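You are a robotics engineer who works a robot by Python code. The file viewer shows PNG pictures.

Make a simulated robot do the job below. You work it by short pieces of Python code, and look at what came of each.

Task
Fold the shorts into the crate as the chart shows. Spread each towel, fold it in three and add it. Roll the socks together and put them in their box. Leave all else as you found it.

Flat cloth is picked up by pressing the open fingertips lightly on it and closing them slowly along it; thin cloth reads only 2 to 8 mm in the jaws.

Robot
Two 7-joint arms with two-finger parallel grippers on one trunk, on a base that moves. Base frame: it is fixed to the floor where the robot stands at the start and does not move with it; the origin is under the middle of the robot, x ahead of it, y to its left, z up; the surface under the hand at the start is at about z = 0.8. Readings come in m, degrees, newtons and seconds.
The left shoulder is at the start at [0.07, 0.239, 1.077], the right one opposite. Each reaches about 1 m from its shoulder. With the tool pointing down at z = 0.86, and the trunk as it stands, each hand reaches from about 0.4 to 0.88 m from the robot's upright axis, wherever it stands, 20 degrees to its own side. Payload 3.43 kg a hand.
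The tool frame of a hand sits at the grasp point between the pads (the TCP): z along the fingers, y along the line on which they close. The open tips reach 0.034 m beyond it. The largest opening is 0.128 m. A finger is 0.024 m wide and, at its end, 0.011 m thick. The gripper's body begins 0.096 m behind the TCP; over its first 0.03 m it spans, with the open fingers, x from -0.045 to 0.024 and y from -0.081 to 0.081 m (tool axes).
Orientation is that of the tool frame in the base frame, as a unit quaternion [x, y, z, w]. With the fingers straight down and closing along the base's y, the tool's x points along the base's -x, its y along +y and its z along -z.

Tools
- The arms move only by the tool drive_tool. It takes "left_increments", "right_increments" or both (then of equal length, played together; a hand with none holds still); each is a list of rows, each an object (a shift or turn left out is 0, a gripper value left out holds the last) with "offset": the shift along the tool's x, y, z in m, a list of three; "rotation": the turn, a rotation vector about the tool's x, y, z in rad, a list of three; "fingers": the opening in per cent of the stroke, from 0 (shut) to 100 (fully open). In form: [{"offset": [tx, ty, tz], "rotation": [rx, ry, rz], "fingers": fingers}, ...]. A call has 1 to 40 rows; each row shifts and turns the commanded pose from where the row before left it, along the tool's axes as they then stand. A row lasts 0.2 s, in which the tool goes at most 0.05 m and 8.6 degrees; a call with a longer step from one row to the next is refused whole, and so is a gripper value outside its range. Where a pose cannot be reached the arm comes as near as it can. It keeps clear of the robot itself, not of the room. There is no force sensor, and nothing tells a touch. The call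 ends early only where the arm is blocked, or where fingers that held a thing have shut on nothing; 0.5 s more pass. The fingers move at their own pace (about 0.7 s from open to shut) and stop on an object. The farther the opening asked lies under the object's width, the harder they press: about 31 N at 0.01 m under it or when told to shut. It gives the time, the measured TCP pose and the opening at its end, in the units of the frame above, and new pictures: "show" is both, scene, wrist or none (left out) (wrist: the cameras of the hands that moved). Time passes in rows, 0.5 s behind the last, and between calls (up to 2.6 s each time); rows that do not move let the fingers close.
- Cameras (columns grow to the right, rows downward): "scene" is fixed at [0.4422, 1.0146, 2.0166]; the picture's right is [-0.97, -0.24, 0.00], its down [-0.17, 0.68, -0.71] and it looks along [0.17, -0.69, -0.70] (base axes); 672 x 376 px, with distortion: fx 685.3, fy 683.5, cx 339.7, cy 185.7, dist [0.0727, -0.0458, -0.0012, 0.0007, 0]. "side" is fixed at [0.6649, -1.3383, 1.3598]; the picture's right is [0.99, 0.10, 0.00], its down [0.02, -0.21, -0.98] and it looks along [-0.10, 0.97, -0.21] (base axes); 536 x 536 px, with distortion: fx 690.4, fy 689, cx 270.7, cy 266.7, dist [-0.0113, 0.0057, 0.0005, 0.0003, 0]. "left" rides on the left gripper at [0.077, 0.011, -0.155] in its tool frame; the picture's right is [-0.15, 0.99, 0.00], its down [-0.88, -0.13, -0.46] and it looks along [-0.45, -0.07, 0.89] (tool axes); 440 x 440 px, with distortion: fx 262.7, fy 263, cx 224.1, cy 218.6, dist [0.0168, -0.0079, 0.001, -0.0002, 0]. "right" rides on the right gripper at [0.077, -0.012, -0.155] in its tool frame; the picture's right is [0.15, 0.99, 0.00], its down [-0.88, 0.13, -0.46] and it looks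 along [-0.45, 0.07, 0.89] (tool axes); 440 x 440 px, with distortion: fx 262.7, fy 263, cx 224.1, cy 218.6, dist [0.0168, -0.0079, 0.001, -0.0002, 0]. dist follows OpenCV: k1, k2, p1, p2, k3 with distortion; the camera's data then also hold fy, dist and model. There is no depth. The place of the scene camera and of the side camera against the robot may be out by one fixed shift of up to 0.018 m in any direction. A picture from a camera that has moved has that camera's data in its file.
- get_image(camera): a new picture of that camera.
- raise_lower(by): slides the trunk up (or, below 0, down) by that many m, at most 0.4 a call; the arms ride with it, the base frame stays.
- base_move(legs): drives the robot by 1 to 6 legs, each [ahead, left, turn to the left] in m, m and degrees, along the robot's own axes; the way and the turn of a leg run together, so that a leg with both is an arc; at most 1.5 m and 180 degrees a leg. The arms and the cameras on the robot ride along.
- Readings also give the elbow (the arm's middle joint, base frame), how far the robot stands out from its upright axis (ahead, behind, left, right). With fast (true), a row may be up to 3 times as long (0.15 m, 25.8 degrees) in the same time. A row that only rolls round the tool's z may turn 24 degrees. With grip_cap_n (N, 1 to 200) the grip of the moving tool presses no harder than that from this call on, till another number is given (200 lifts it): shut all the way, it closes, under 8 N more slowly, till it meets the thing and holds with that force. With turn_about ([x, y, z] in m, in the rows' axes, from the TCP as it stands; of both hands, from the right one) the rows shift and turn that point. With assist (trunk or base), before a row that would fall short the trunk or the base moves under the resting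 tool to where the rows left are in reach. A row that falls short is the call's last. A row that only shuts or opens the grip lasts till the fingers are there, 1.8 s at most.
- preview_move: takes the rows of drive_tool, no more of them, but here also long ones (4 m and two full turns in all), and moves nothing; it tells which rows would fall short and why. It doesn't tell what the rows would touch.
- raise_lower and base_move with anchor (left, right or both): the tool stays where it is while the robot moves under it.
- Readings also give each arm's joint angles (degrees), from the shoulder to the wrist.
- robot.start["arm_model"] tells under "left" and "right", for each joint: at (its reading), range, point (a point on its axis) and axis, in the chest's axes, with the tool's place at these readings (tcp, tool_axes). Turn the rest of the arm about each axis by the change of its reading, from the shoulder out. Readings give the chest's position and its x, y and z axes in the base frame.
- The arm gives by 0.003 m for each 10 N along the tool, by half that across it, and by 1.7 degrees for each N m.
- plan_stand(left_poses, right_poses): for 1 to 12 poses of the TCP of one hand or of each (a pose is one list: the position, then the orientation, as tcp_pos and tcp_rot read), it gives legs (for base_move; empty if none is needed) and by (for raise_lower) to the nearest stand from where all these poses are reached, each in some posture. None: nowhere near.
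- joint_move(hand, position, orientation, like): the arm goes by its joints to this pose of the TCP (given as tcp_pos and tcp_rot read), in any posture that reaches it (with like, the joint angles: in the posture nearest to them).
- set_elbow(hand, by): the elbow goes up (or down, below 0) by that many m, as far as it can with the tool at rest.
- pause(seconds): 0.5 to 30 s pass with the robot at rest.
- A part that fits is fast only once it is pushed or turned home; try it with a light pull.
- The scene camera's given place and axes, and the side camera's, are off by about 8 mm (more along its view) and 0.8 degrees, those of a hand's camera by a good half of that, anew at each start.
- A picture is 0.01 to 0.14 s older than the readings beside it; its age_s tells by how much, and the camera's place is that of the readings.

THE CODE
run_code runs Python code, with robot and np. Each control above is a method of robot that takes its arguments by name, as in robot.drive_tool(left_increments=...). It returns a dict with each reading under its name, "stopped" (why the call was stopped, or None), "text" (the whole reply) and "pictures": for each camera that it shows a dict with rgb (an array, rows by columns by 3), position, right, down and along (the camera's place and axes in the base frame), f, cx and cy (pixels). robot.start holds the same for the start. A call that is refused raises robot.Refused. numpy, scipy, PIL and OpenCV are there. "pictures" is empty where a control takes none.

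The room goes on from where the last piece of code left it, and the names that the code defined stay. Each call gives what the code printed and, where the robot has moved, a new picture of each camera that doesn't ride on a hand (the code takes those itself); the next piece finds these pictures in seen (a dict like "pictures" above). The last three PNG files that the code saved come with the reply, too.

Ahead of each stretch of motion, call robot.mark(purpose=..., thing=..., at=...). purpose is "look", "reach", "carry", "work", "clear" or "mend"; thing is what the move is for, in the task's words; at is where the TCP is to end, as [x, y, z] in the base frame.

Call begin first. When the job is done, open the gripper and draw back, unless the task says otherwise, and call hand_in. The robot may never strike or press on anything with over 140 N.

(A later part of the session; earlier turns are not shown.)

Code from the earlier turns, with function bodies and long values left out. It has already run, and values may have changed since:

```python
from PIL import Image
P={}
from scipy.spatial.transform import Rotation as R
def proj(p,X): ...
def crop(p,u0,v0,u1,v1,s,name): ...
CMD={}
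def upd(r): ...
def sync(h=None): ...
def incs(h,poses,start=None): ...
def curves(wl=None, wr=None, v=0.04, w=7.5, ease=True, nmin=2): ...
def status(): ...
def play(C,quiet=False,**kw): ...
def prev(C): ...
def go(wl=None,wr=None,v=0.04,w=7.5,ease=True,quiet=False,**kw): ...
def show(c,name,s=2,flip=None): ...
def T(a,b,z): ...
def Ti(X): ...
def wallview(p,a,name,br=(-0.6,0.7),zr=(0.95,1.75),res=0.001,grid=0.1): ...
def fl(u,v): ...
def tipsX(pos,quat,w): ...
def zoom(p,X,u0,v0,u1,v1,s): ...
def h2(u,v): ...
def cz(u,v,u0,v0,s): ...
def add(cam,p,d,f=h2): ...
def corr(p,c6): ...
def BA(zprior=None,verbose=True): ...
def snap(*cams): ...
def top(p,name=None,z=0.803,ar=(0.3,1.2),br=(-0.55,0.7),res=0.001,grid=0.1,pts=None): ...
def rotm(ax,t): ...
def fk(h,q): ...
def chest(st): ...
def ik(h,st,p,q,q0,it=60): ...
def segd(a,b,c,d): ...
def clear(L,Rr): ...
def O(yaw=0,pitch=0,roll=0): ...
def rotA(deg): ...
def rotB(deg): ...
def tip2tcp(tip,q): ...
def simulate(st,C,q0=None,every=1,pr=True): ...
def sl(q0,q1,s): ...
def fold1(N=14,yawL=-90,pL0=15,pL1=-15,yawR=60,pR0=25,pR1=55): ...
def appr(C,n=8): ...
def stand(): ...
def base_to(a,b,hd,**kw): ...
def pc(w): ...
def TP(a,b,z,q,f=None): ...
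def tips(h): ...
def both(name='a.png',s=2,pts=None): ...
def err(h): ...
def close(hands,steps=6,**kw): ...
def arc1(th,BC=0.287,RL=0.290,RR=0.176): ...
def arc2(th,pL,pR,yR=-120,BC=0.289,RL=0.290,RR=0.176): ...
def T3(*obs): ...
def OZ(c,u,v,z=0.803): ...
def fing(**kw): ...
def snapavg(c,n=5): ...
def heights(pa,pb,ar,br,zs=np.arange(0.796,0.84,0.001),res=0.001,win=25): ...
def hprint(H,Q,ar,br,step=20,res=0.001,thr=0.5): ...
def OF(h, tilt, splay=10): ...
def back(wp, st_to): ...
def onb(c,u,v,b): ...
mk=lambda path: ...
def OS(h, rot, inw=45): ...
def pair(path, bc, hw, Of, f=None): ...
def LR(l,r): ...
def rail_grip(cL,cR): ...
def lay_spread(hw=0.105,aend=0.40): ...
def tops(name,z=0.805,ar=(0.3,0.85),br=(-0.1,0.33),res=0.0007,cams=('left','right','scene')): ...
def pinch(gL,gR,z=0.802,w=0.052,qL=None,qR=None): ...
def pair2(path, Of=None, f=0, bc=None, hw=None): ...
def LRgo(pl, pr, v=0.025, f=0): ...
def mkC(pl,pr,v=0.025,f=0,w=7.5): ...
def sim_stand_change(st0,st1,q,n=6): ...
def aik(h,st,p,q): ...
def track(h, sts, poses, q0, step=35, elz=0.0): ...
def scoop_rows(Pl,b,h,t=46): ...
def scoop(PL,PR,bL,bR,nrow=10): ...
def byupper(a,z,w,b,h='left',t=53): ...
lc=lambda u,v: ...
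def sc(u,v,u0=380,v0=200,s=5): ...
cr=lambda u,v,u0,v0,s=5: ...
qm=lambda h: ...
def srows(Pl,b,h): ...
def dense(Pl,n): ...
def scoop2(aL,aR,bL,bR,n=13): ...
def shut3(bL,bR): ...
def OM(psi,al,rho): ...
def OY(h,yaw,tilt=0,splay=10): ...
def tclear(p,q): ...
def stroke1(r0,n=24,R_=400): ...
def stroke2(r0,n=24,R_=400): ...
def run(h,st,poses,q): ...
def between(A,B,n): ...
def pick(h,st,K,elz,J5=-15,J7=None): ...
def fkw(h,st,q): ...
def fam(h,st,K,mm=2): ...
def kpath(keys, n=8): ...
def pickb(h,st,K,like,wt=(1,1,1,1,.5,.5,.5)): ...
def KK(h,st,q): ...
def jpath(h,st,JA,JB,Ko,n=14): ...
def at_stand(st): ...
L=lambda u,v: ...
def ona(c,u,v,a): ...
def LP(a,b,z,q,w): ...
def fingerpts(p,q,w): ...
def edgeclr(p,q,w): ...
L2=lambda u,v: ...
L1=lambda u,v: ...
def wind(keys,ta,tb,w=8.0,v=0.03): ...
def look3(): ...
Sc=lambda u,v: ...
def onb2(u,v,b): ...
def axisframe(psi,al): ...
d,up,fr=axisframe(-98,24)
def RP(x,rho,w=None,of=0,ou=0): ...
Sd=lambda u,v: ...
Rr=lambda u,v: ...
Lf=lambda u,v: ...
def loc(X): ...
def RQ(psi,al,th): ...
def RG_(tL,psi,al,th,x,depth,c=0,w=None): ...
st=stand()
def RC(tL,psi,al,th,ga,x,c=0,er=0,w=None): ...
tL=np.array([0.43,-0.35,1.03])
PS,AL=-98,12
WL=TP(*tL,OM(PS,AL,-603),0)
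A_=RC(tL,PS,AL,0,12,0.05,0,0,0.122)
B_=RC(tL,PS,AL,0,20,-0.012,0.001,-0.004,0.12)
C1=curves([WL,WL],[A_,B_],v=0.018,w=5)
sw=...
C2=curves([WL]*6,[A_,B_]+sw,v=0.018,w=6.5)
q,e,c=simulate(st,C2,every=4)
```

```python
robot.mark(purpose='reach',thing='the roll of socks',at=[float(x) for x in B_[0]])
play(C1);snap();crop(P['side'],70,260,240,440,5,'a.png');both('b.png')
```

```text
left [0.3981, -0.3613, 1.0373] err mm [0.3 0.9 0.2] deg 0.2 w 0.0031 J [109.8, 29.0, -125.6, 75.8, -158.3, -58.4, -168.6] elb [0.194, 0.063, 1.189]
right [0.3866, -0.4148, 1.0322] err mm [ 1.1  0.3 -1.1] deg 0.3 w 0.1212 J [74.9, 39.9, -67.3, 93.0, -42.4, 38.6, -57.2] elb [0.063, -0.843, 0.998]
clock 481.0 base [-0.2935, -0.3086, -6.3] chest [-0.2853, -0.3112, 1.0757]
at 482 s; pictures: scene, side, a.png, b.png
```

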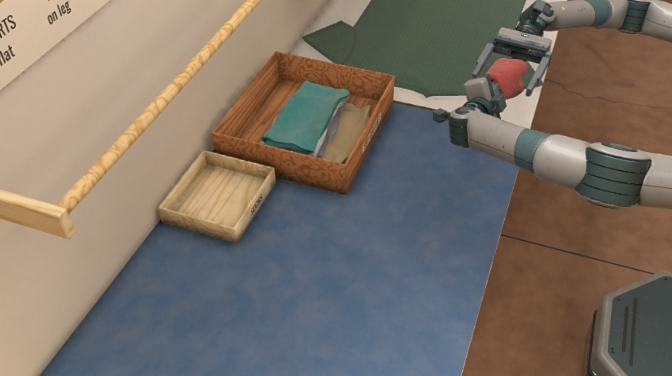

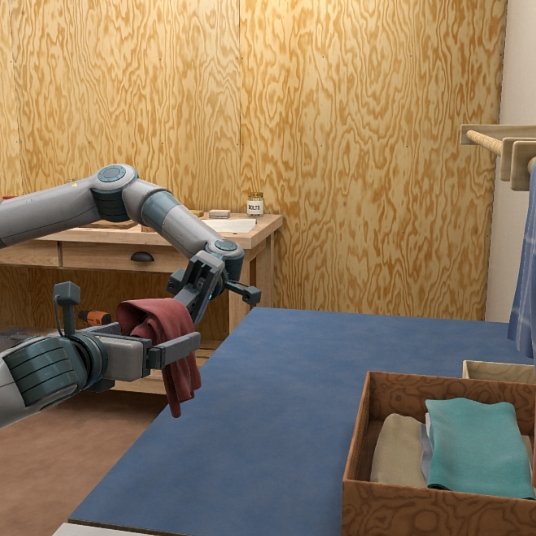

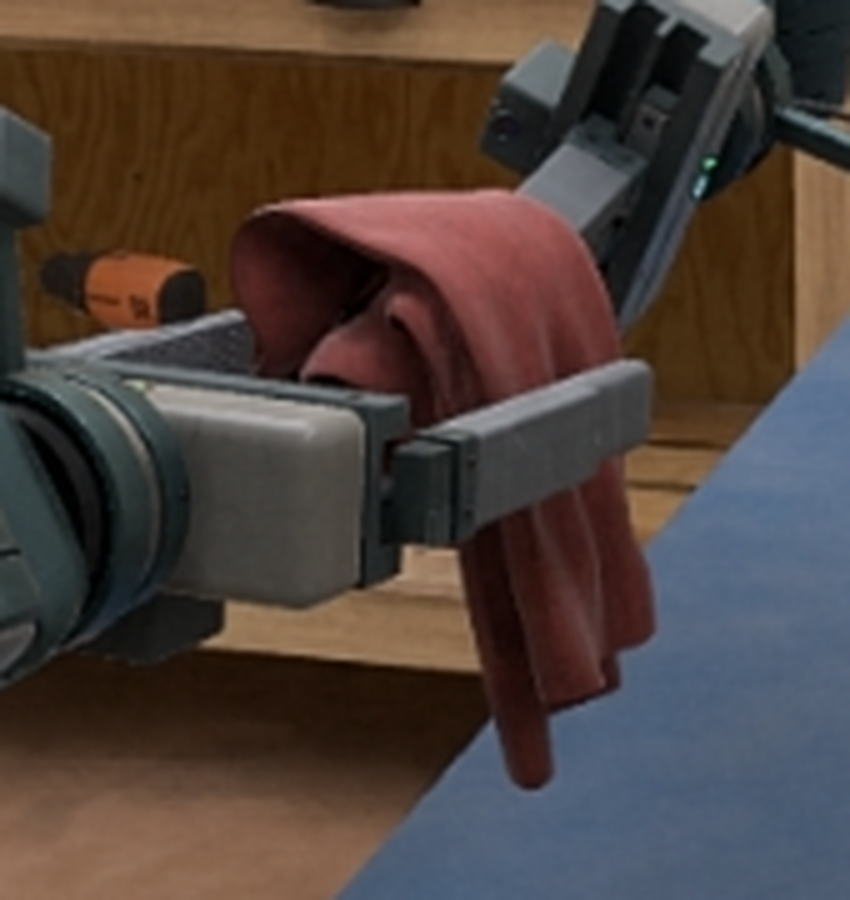

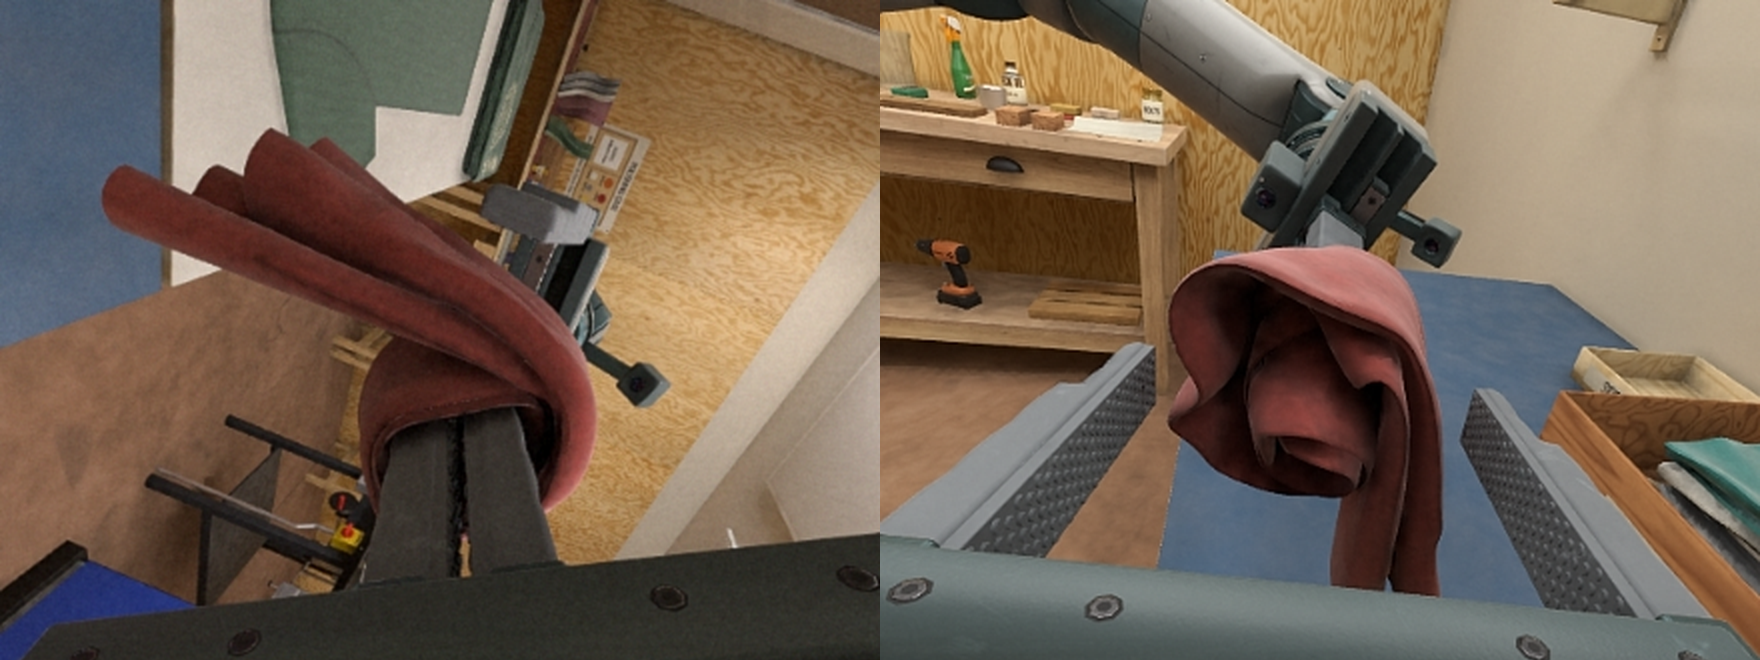

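```python
C=curves(None,sw,v=0.018,w=7)
robot.mark(purpose='work',thing='roll the socks together',at=[float(x) for x in sw[-1][0]])
play(C);snap();crop(P['side'],70,260,240,440,5,'a.png');both('b.png');crop(P['scene'],440,25,560,145,6,'c.png')
```

```text
left [0.3985, -0.361, 1.0368] err mm [ 0.7  1.2 -0.3] deg 0.2 w 0.0031 J [109.6, 29.0, -125.6, 75.8, -158.4, -58.4, -168.7] elb [0.194, 0.063, 1.189]
right [0.388, -0.434, 1.0334] err mm [ 1.3  0.2 -1. ] deg 0.3 w 0.0874 J [74.0, 30.7, -72.9, 66.5, -3.2, 71.1, -2.5] elb [0.102, -0.787, 0.98]
clock 485.2 base [-0.2935, -0.3085, -6.3] chest [-0.285, -0.311, 1.0763]
at 485 s; pictures: scene, side, a.png, b.png, c.png
```

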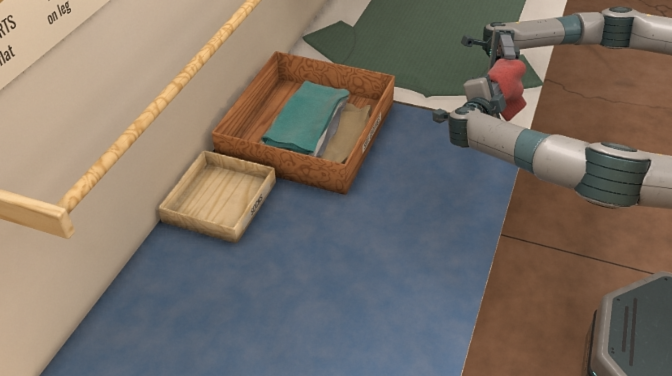

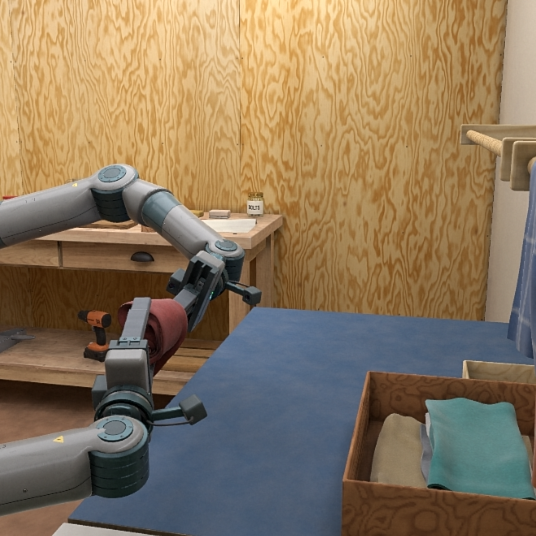

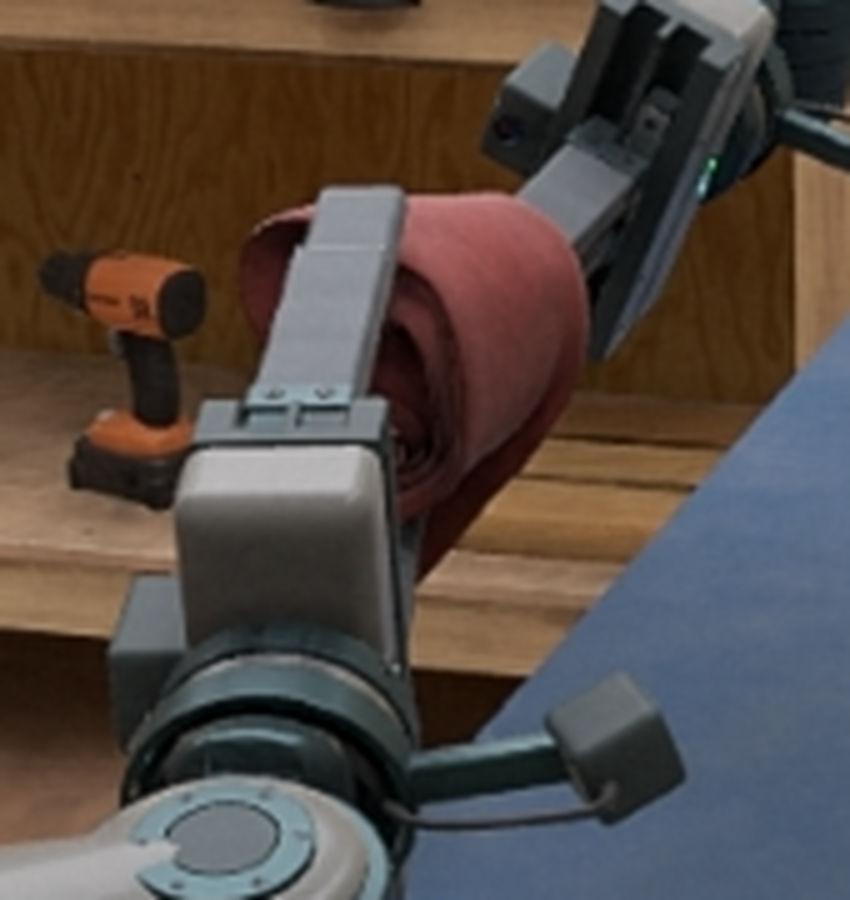

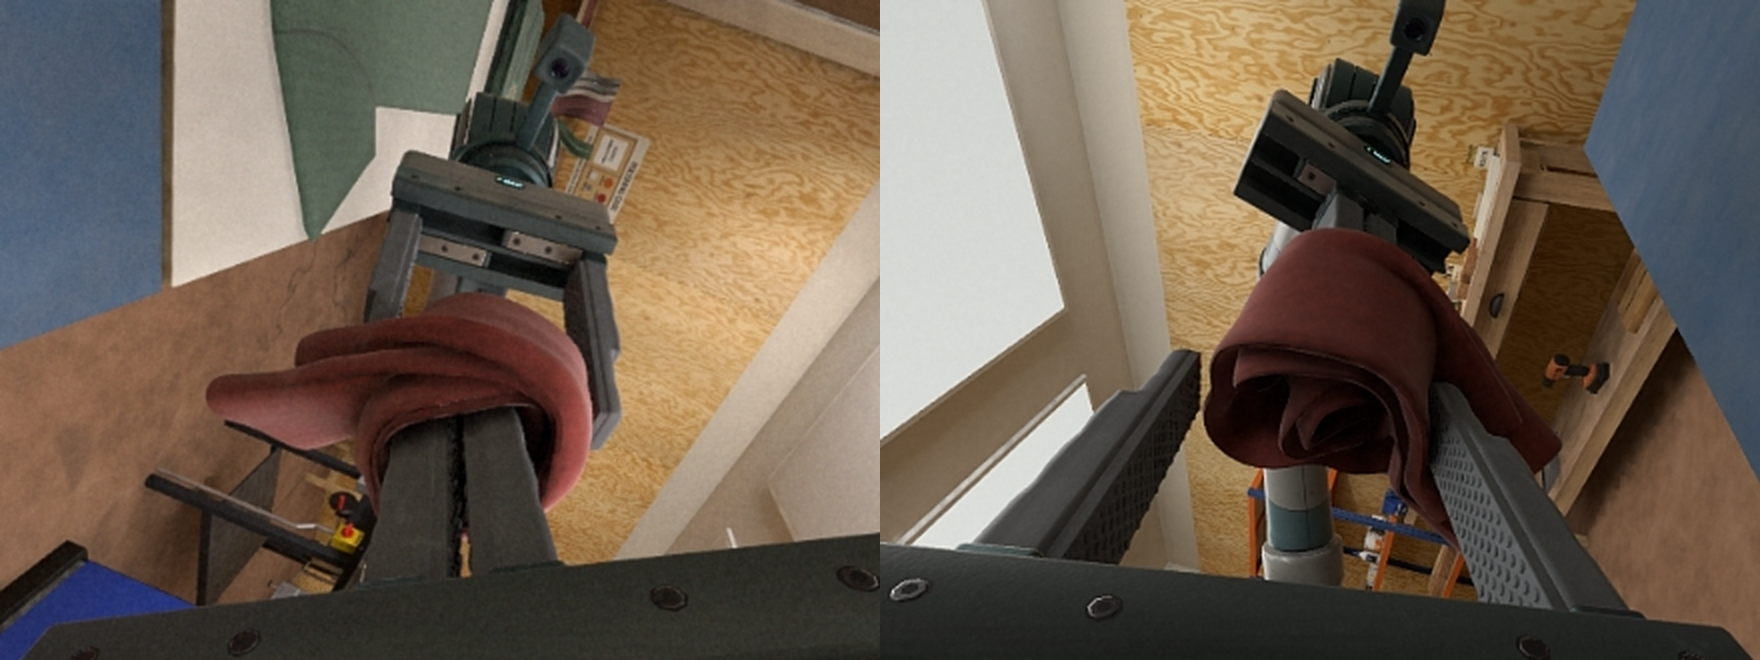

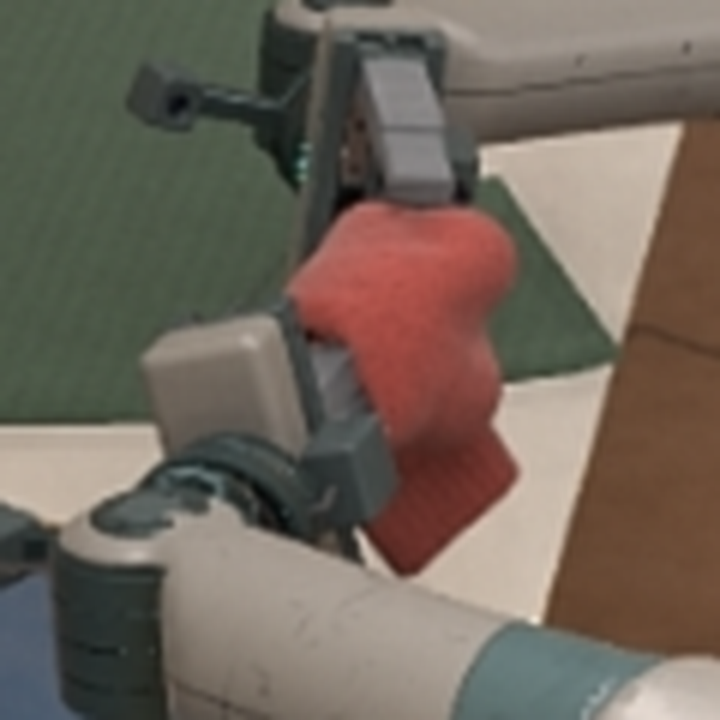

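```python
E_1=RC(tL,PS,AL,115,22,-0.012,-0.014,-0.005,0.088)
E_2=RC(tL,PS,AL,115,22,-0.012,-0.001,-0.005,0.06)
C=curves(None,[E_1],v=0.01,w=7)
C['right']+= [(E_1[0]+(E_2[0]-E_1[0])*k,E_2[1],pc(w)) for k,w in[(0.2,0.076),(0.6,0.064),(1,0.052),(1,0.04)]]+[(E_2[0],E_2[1],0)]
if 'every row' in prev(C)['text']:
    robot.mark(purpose='reach',thing='the roll of socks',at=[float(x) for x in E_2[0]])
    play(C,grip_cap_n=6);snap();crop(P['side'],70,260,240,440,5,'a.png');both('b.png');crop(P['scene'],440,25,560,145,6,'c.png')
```

```text
9 rows: every row is in reach
left [0.3986, -0.3607, 1.0366] err mm [ 0.8  1.5 -0.5] deg 0.2 w 0.0031 J [109.6, 29.0, -125.6, 75.8, -158.4, -58.4, -168.7] elb [0.194, 0.063, 1.189]
right [0.3937, -0.4134, 1.023] err mm [ 1.4  0.9 -0.6] deg 0.3 w 0.0526 J [71.7, 28.1, -75.1, 65.6, 5.3, 69.8, 9.6] elb [0.107, -0.77, 0.962]
clock 489.0 base [-0.2935, -0.3085, -6.3] chest [-0.2851, -0.3109, 1.0765]
at 489 s; pictures: scene, side, a.png, b.png, c.png
```

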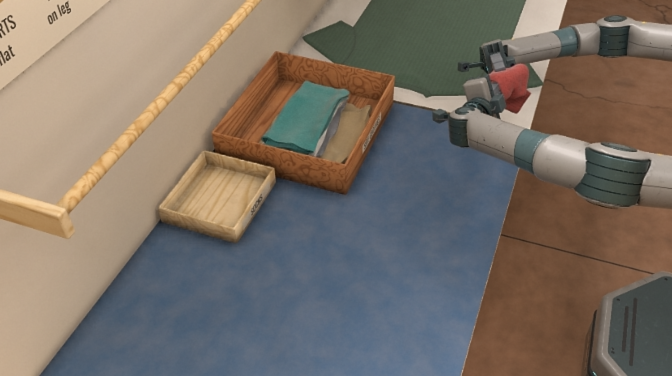

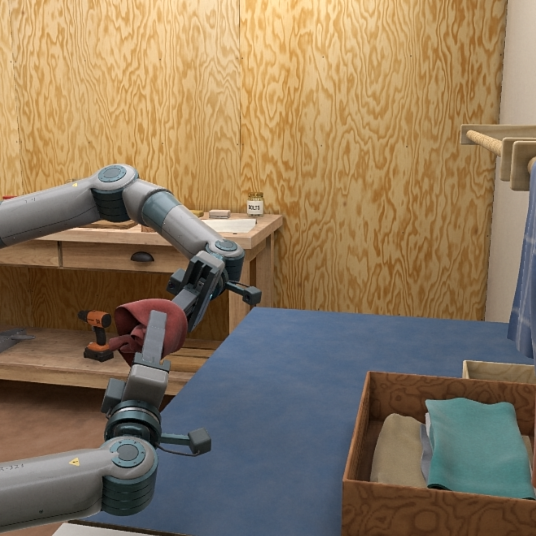

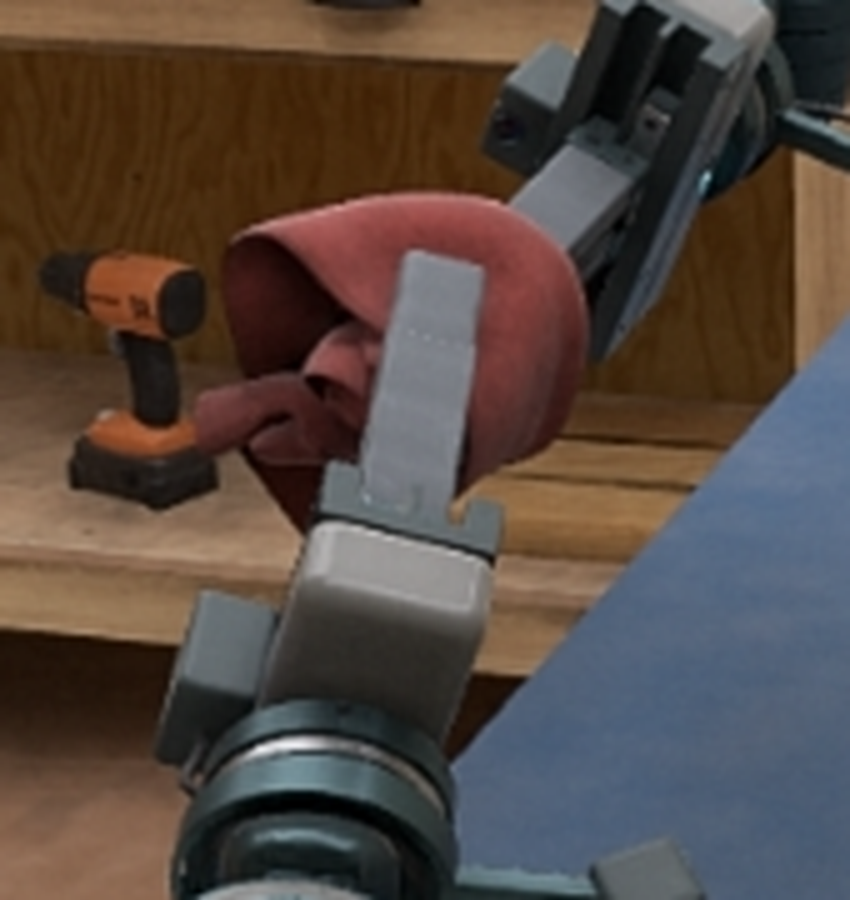

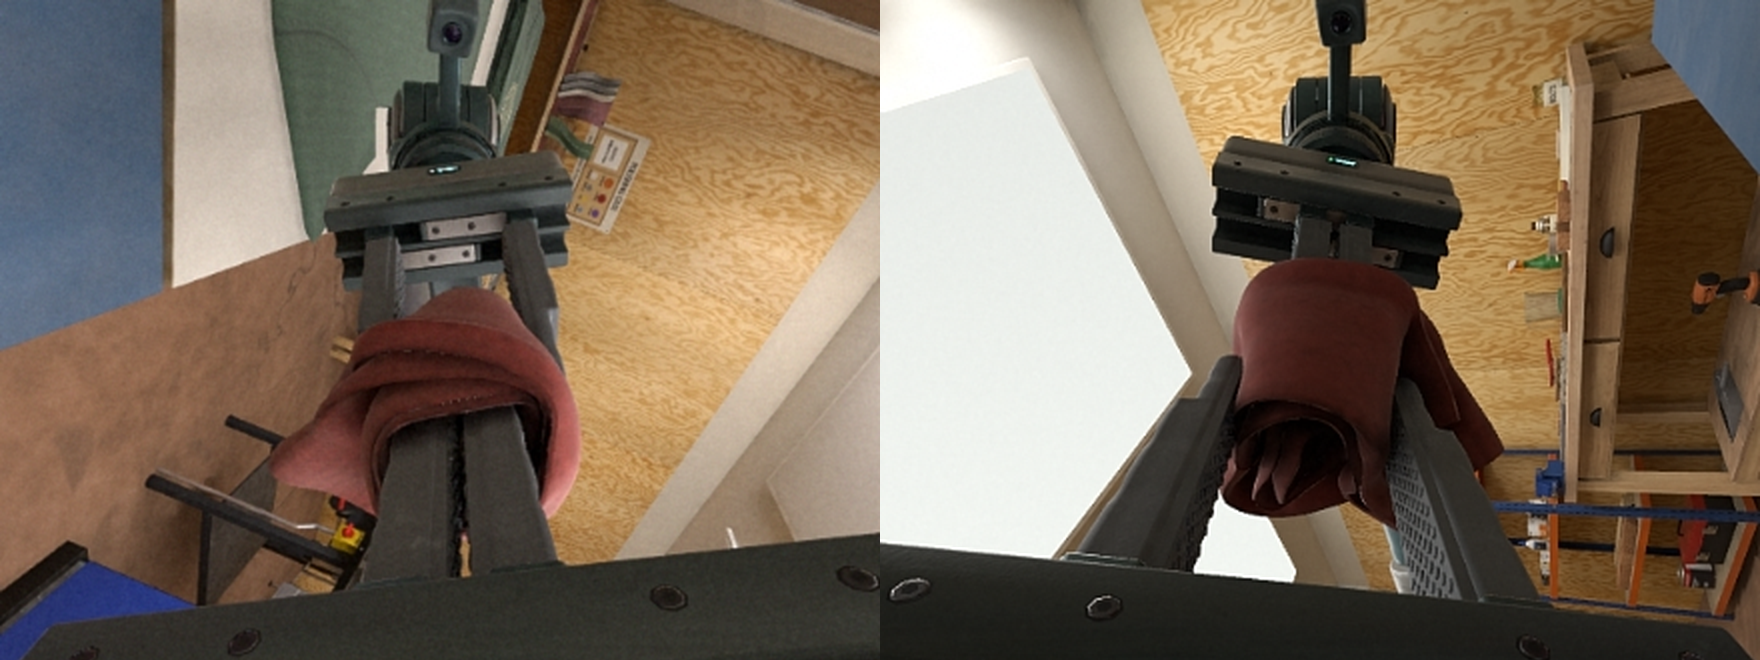

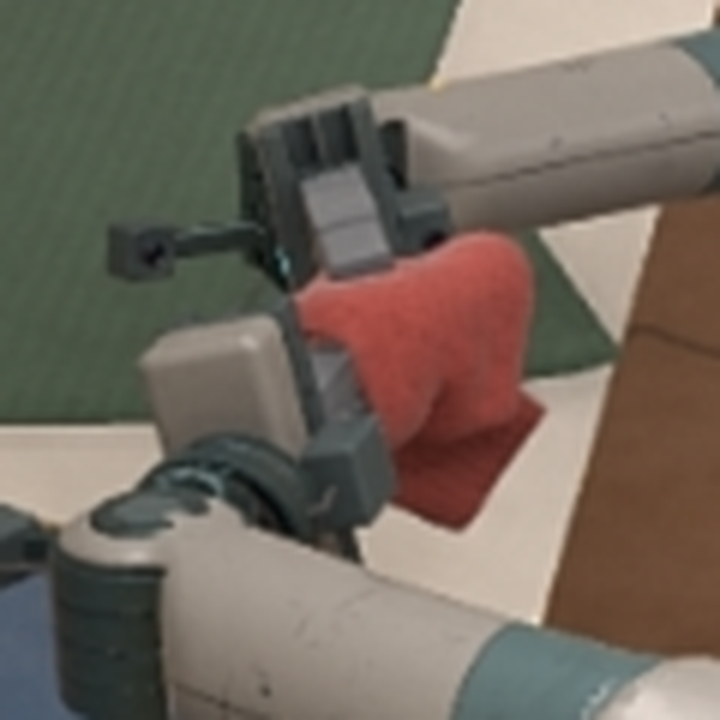

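```python
p,q,f=CMD['left'];zL=q.apply([0,0,1])
rows=[(p,q,pc(0.0075)),(p,q,pc(0.0075))]+[(p-zL*x,q,pc(0.0075)) for x in(0.004,0.011,0.019,0.027)]
robot.mark(purpose='clear',thing='the roll of socks',at=[float(x) for x in rows[-1][0]])
play({'left':rows});snap();crop(P['side'],70,260,240,440,5,'a.png');both('b.png');crop(P['scene'],440,25,560,145,6,'c.png')
```

```text
left [0.4043, -0.3353, 1.0417] err mm [-0.   1.2 -1. ] deg 0.2 w 0.0067 J [110.0, 30.7, -126.0, 74.4, -159.6, -61.5, -167.8] elb [0.189, 0.076, 1.189]
right [0.3936, -0.4143, 1.0234] err mm [ 1.3 -0.  -0.2] deg 0.3 w 0.0249 J [71.6, 28.3, -74.9, 65.8, 5.3, 69.6, 9.6] elb [0.107, -0.771, 0.961]
clock 492.8 base [-0.2935, -0.3085, -6.3] chest [-0.2851, -0.3108, 1.0765]
at 494 s; pictures: scene, side, a.png, b.png, c.png
```

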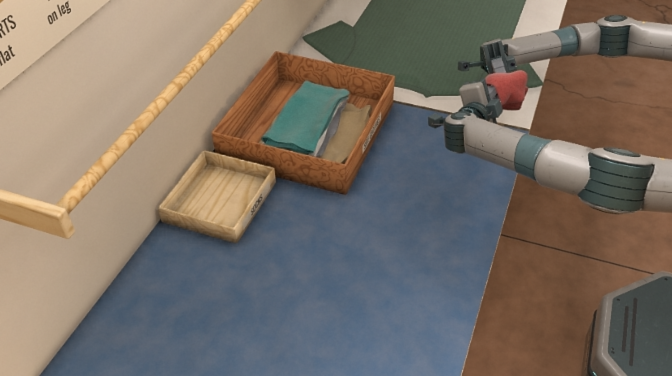

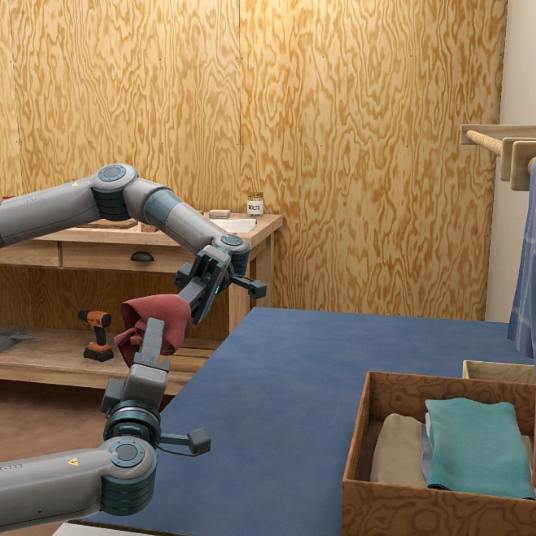

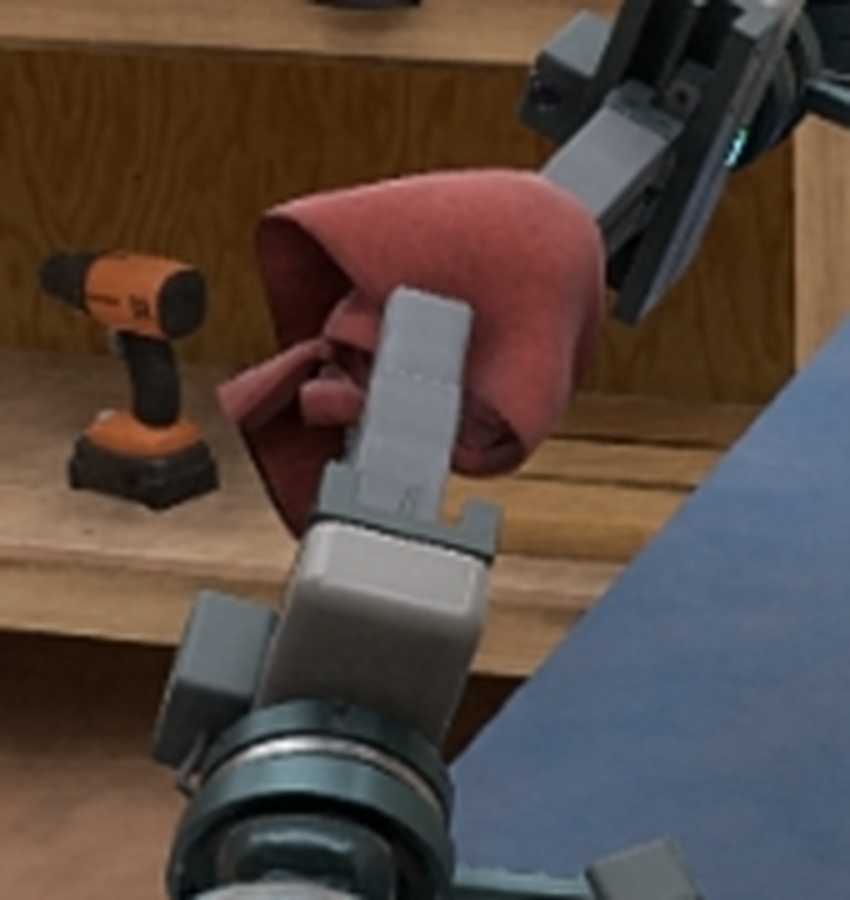

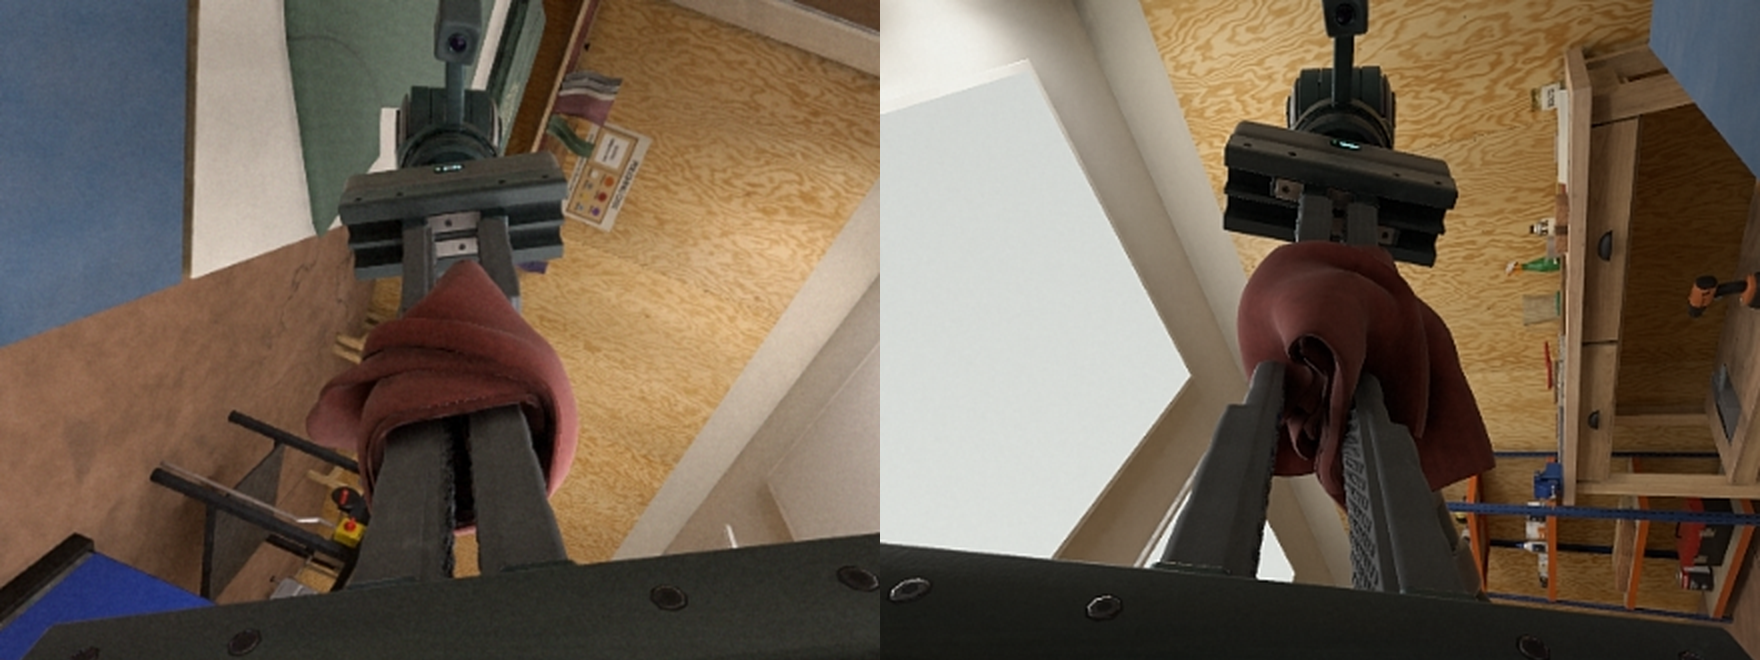

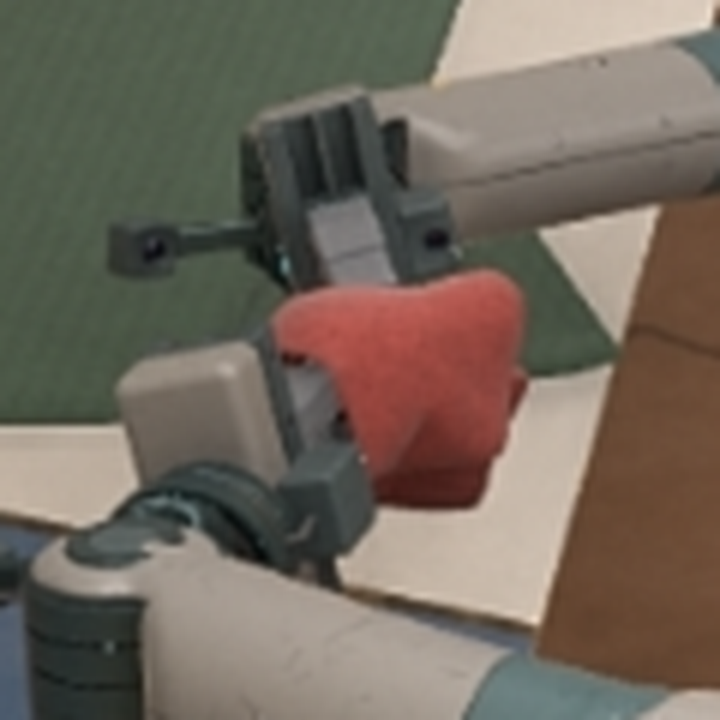

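```python
snap()
def bright(p,u0,v0,u1,v1,s,name,g=0.55):
    a=(p['rgb'][v0:v1,u0:u1]/255.)**g;Image.fromarray((a*255).astype(np.uint8)).resize(((u1-u0)*s,(v1-v0)*s),Image.LANCZOS).save(name)
bright(P['right'],160,105,320,275,6,'a.png');bright(P['left'],140,110,300,290,6,'b.png');bright(P['side'],105,280,205,385,9,'c.png',0.7)
r=robot.get_image(camera='right');print({k:v for k,v in r.items() if 'gripper' in k})
```

```text
{}
at 494 s; pictures: a.png, b.png, c.png
```

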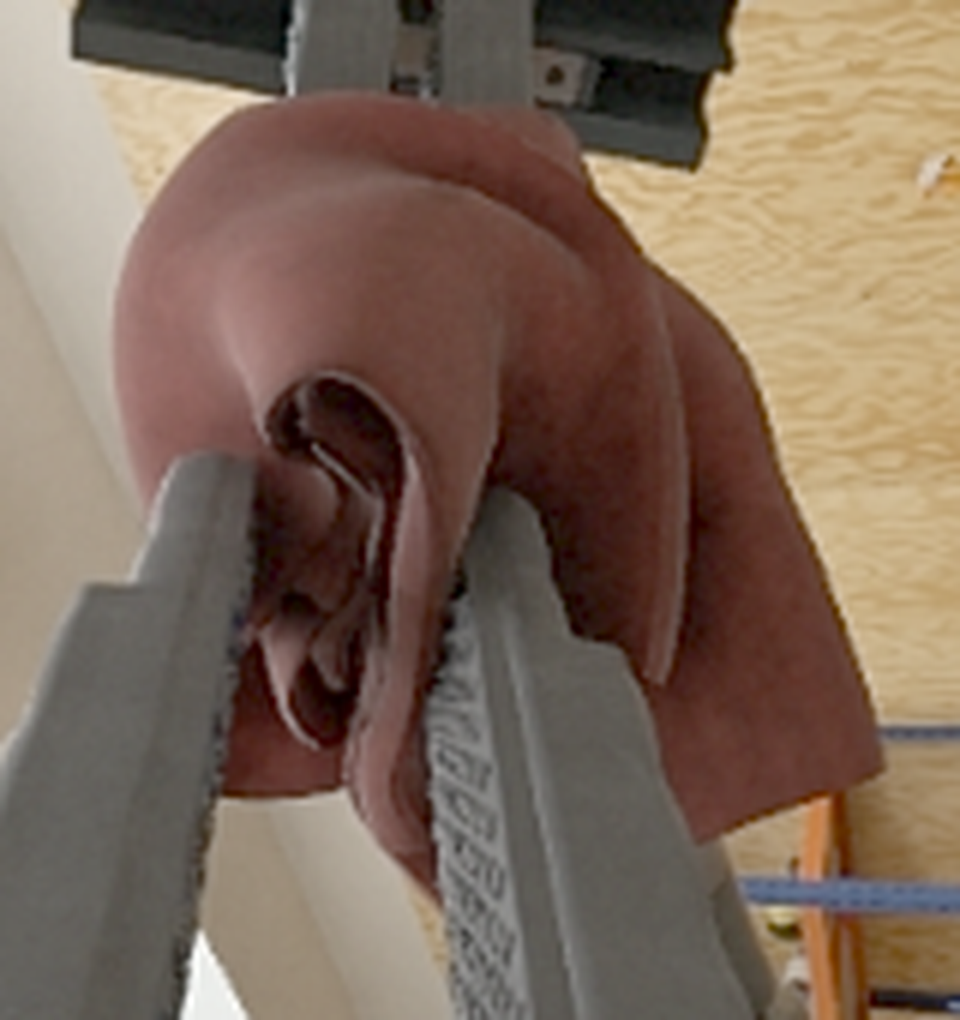

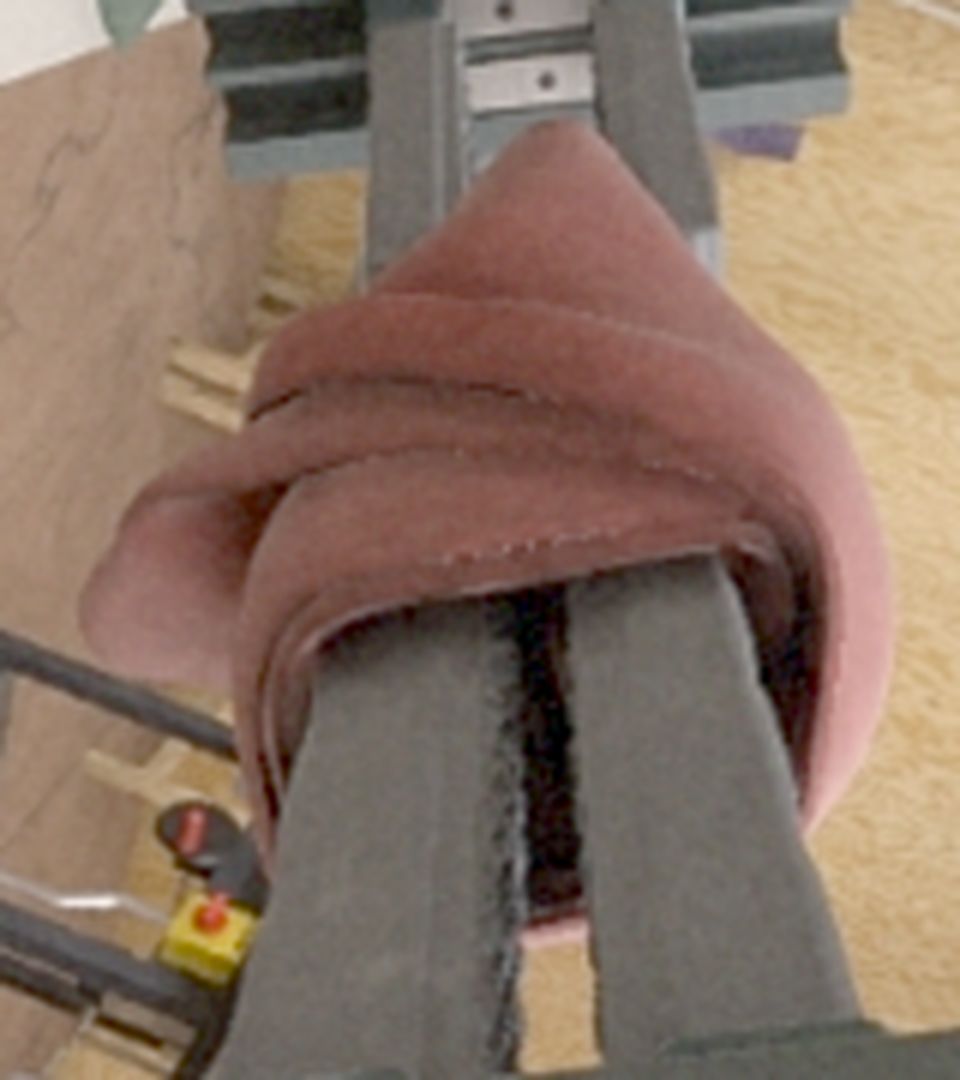

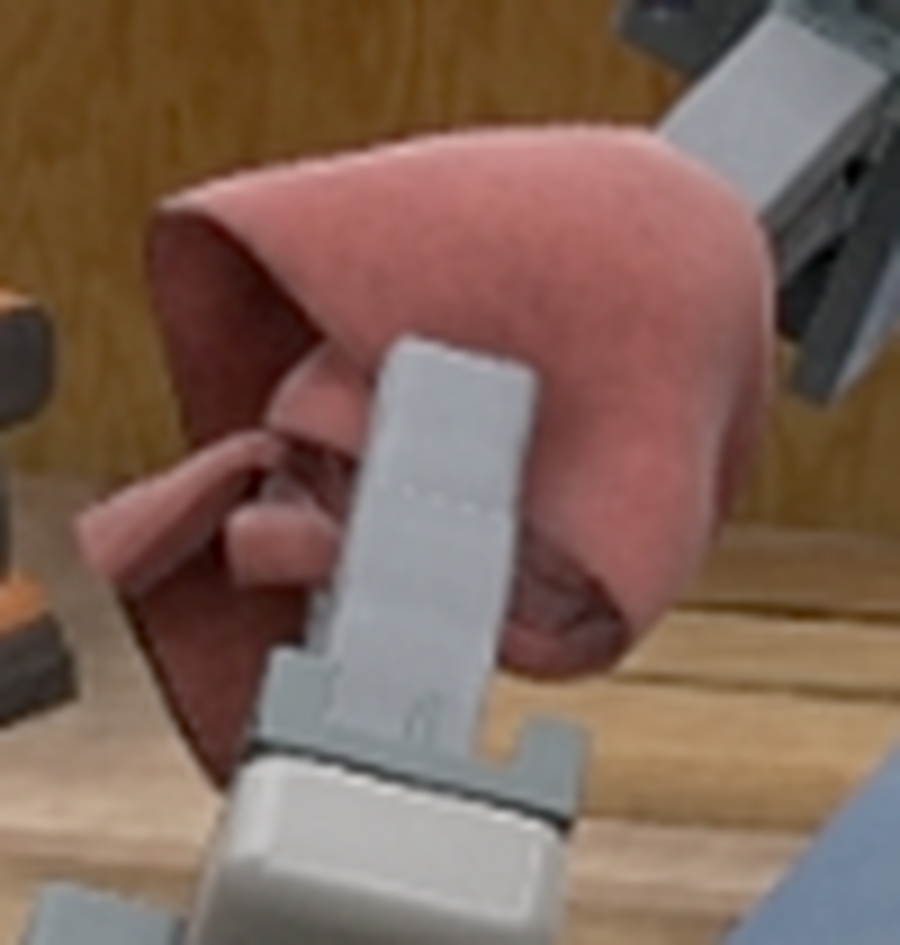

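```python
p,q,f=CMD['left'];pr,qr,_=CMD['right']
rows=[(p,q,f)]*3+[(p-zL*x,q,f) for x in(0.003,0.009,0.016,0.023,0.028)]
robot.mark(purpose='clear',thing='the roll of socks',at=[float(x) for x in rows[-1][0]])
play({'left':rows,'right':[(pr,qr,0)]*len(rows)},grip_cap_n=25);snap()
bright(P['right'],160,95,320,275,6,'a.png');bright(P['left'],140,110,300,290,6,'b.png');bright(P['side'],105,275,215,385,9,'c.png',0.7)
```

```text
left [0.4098, -0.3121, 1.047] err mm [-1.2 -2.1 -1.5] deg 0.4 w 0.007 J [110.3, 32.1, -126.3, 72.7, -160.7, -64.6, -166.8] elb [0.185, 0.086, 1.189]
right [0.3935, -0.4118, 1.0245] err mm [1.2 2.5 0.9] deg 0.3 w 0.0106 J [71.6, 28.2, -74.8, 66.0, 5.2, 69.2, 9.6] elb [0.107, -0.77, 0.961]
clock 496.3 base [-0.2935, -0.3085, -6.3] chest [-0.2851, -0.3108, 1.0765]
at 497 s; pictures: scene, side, a.png, b.png, c.png
```

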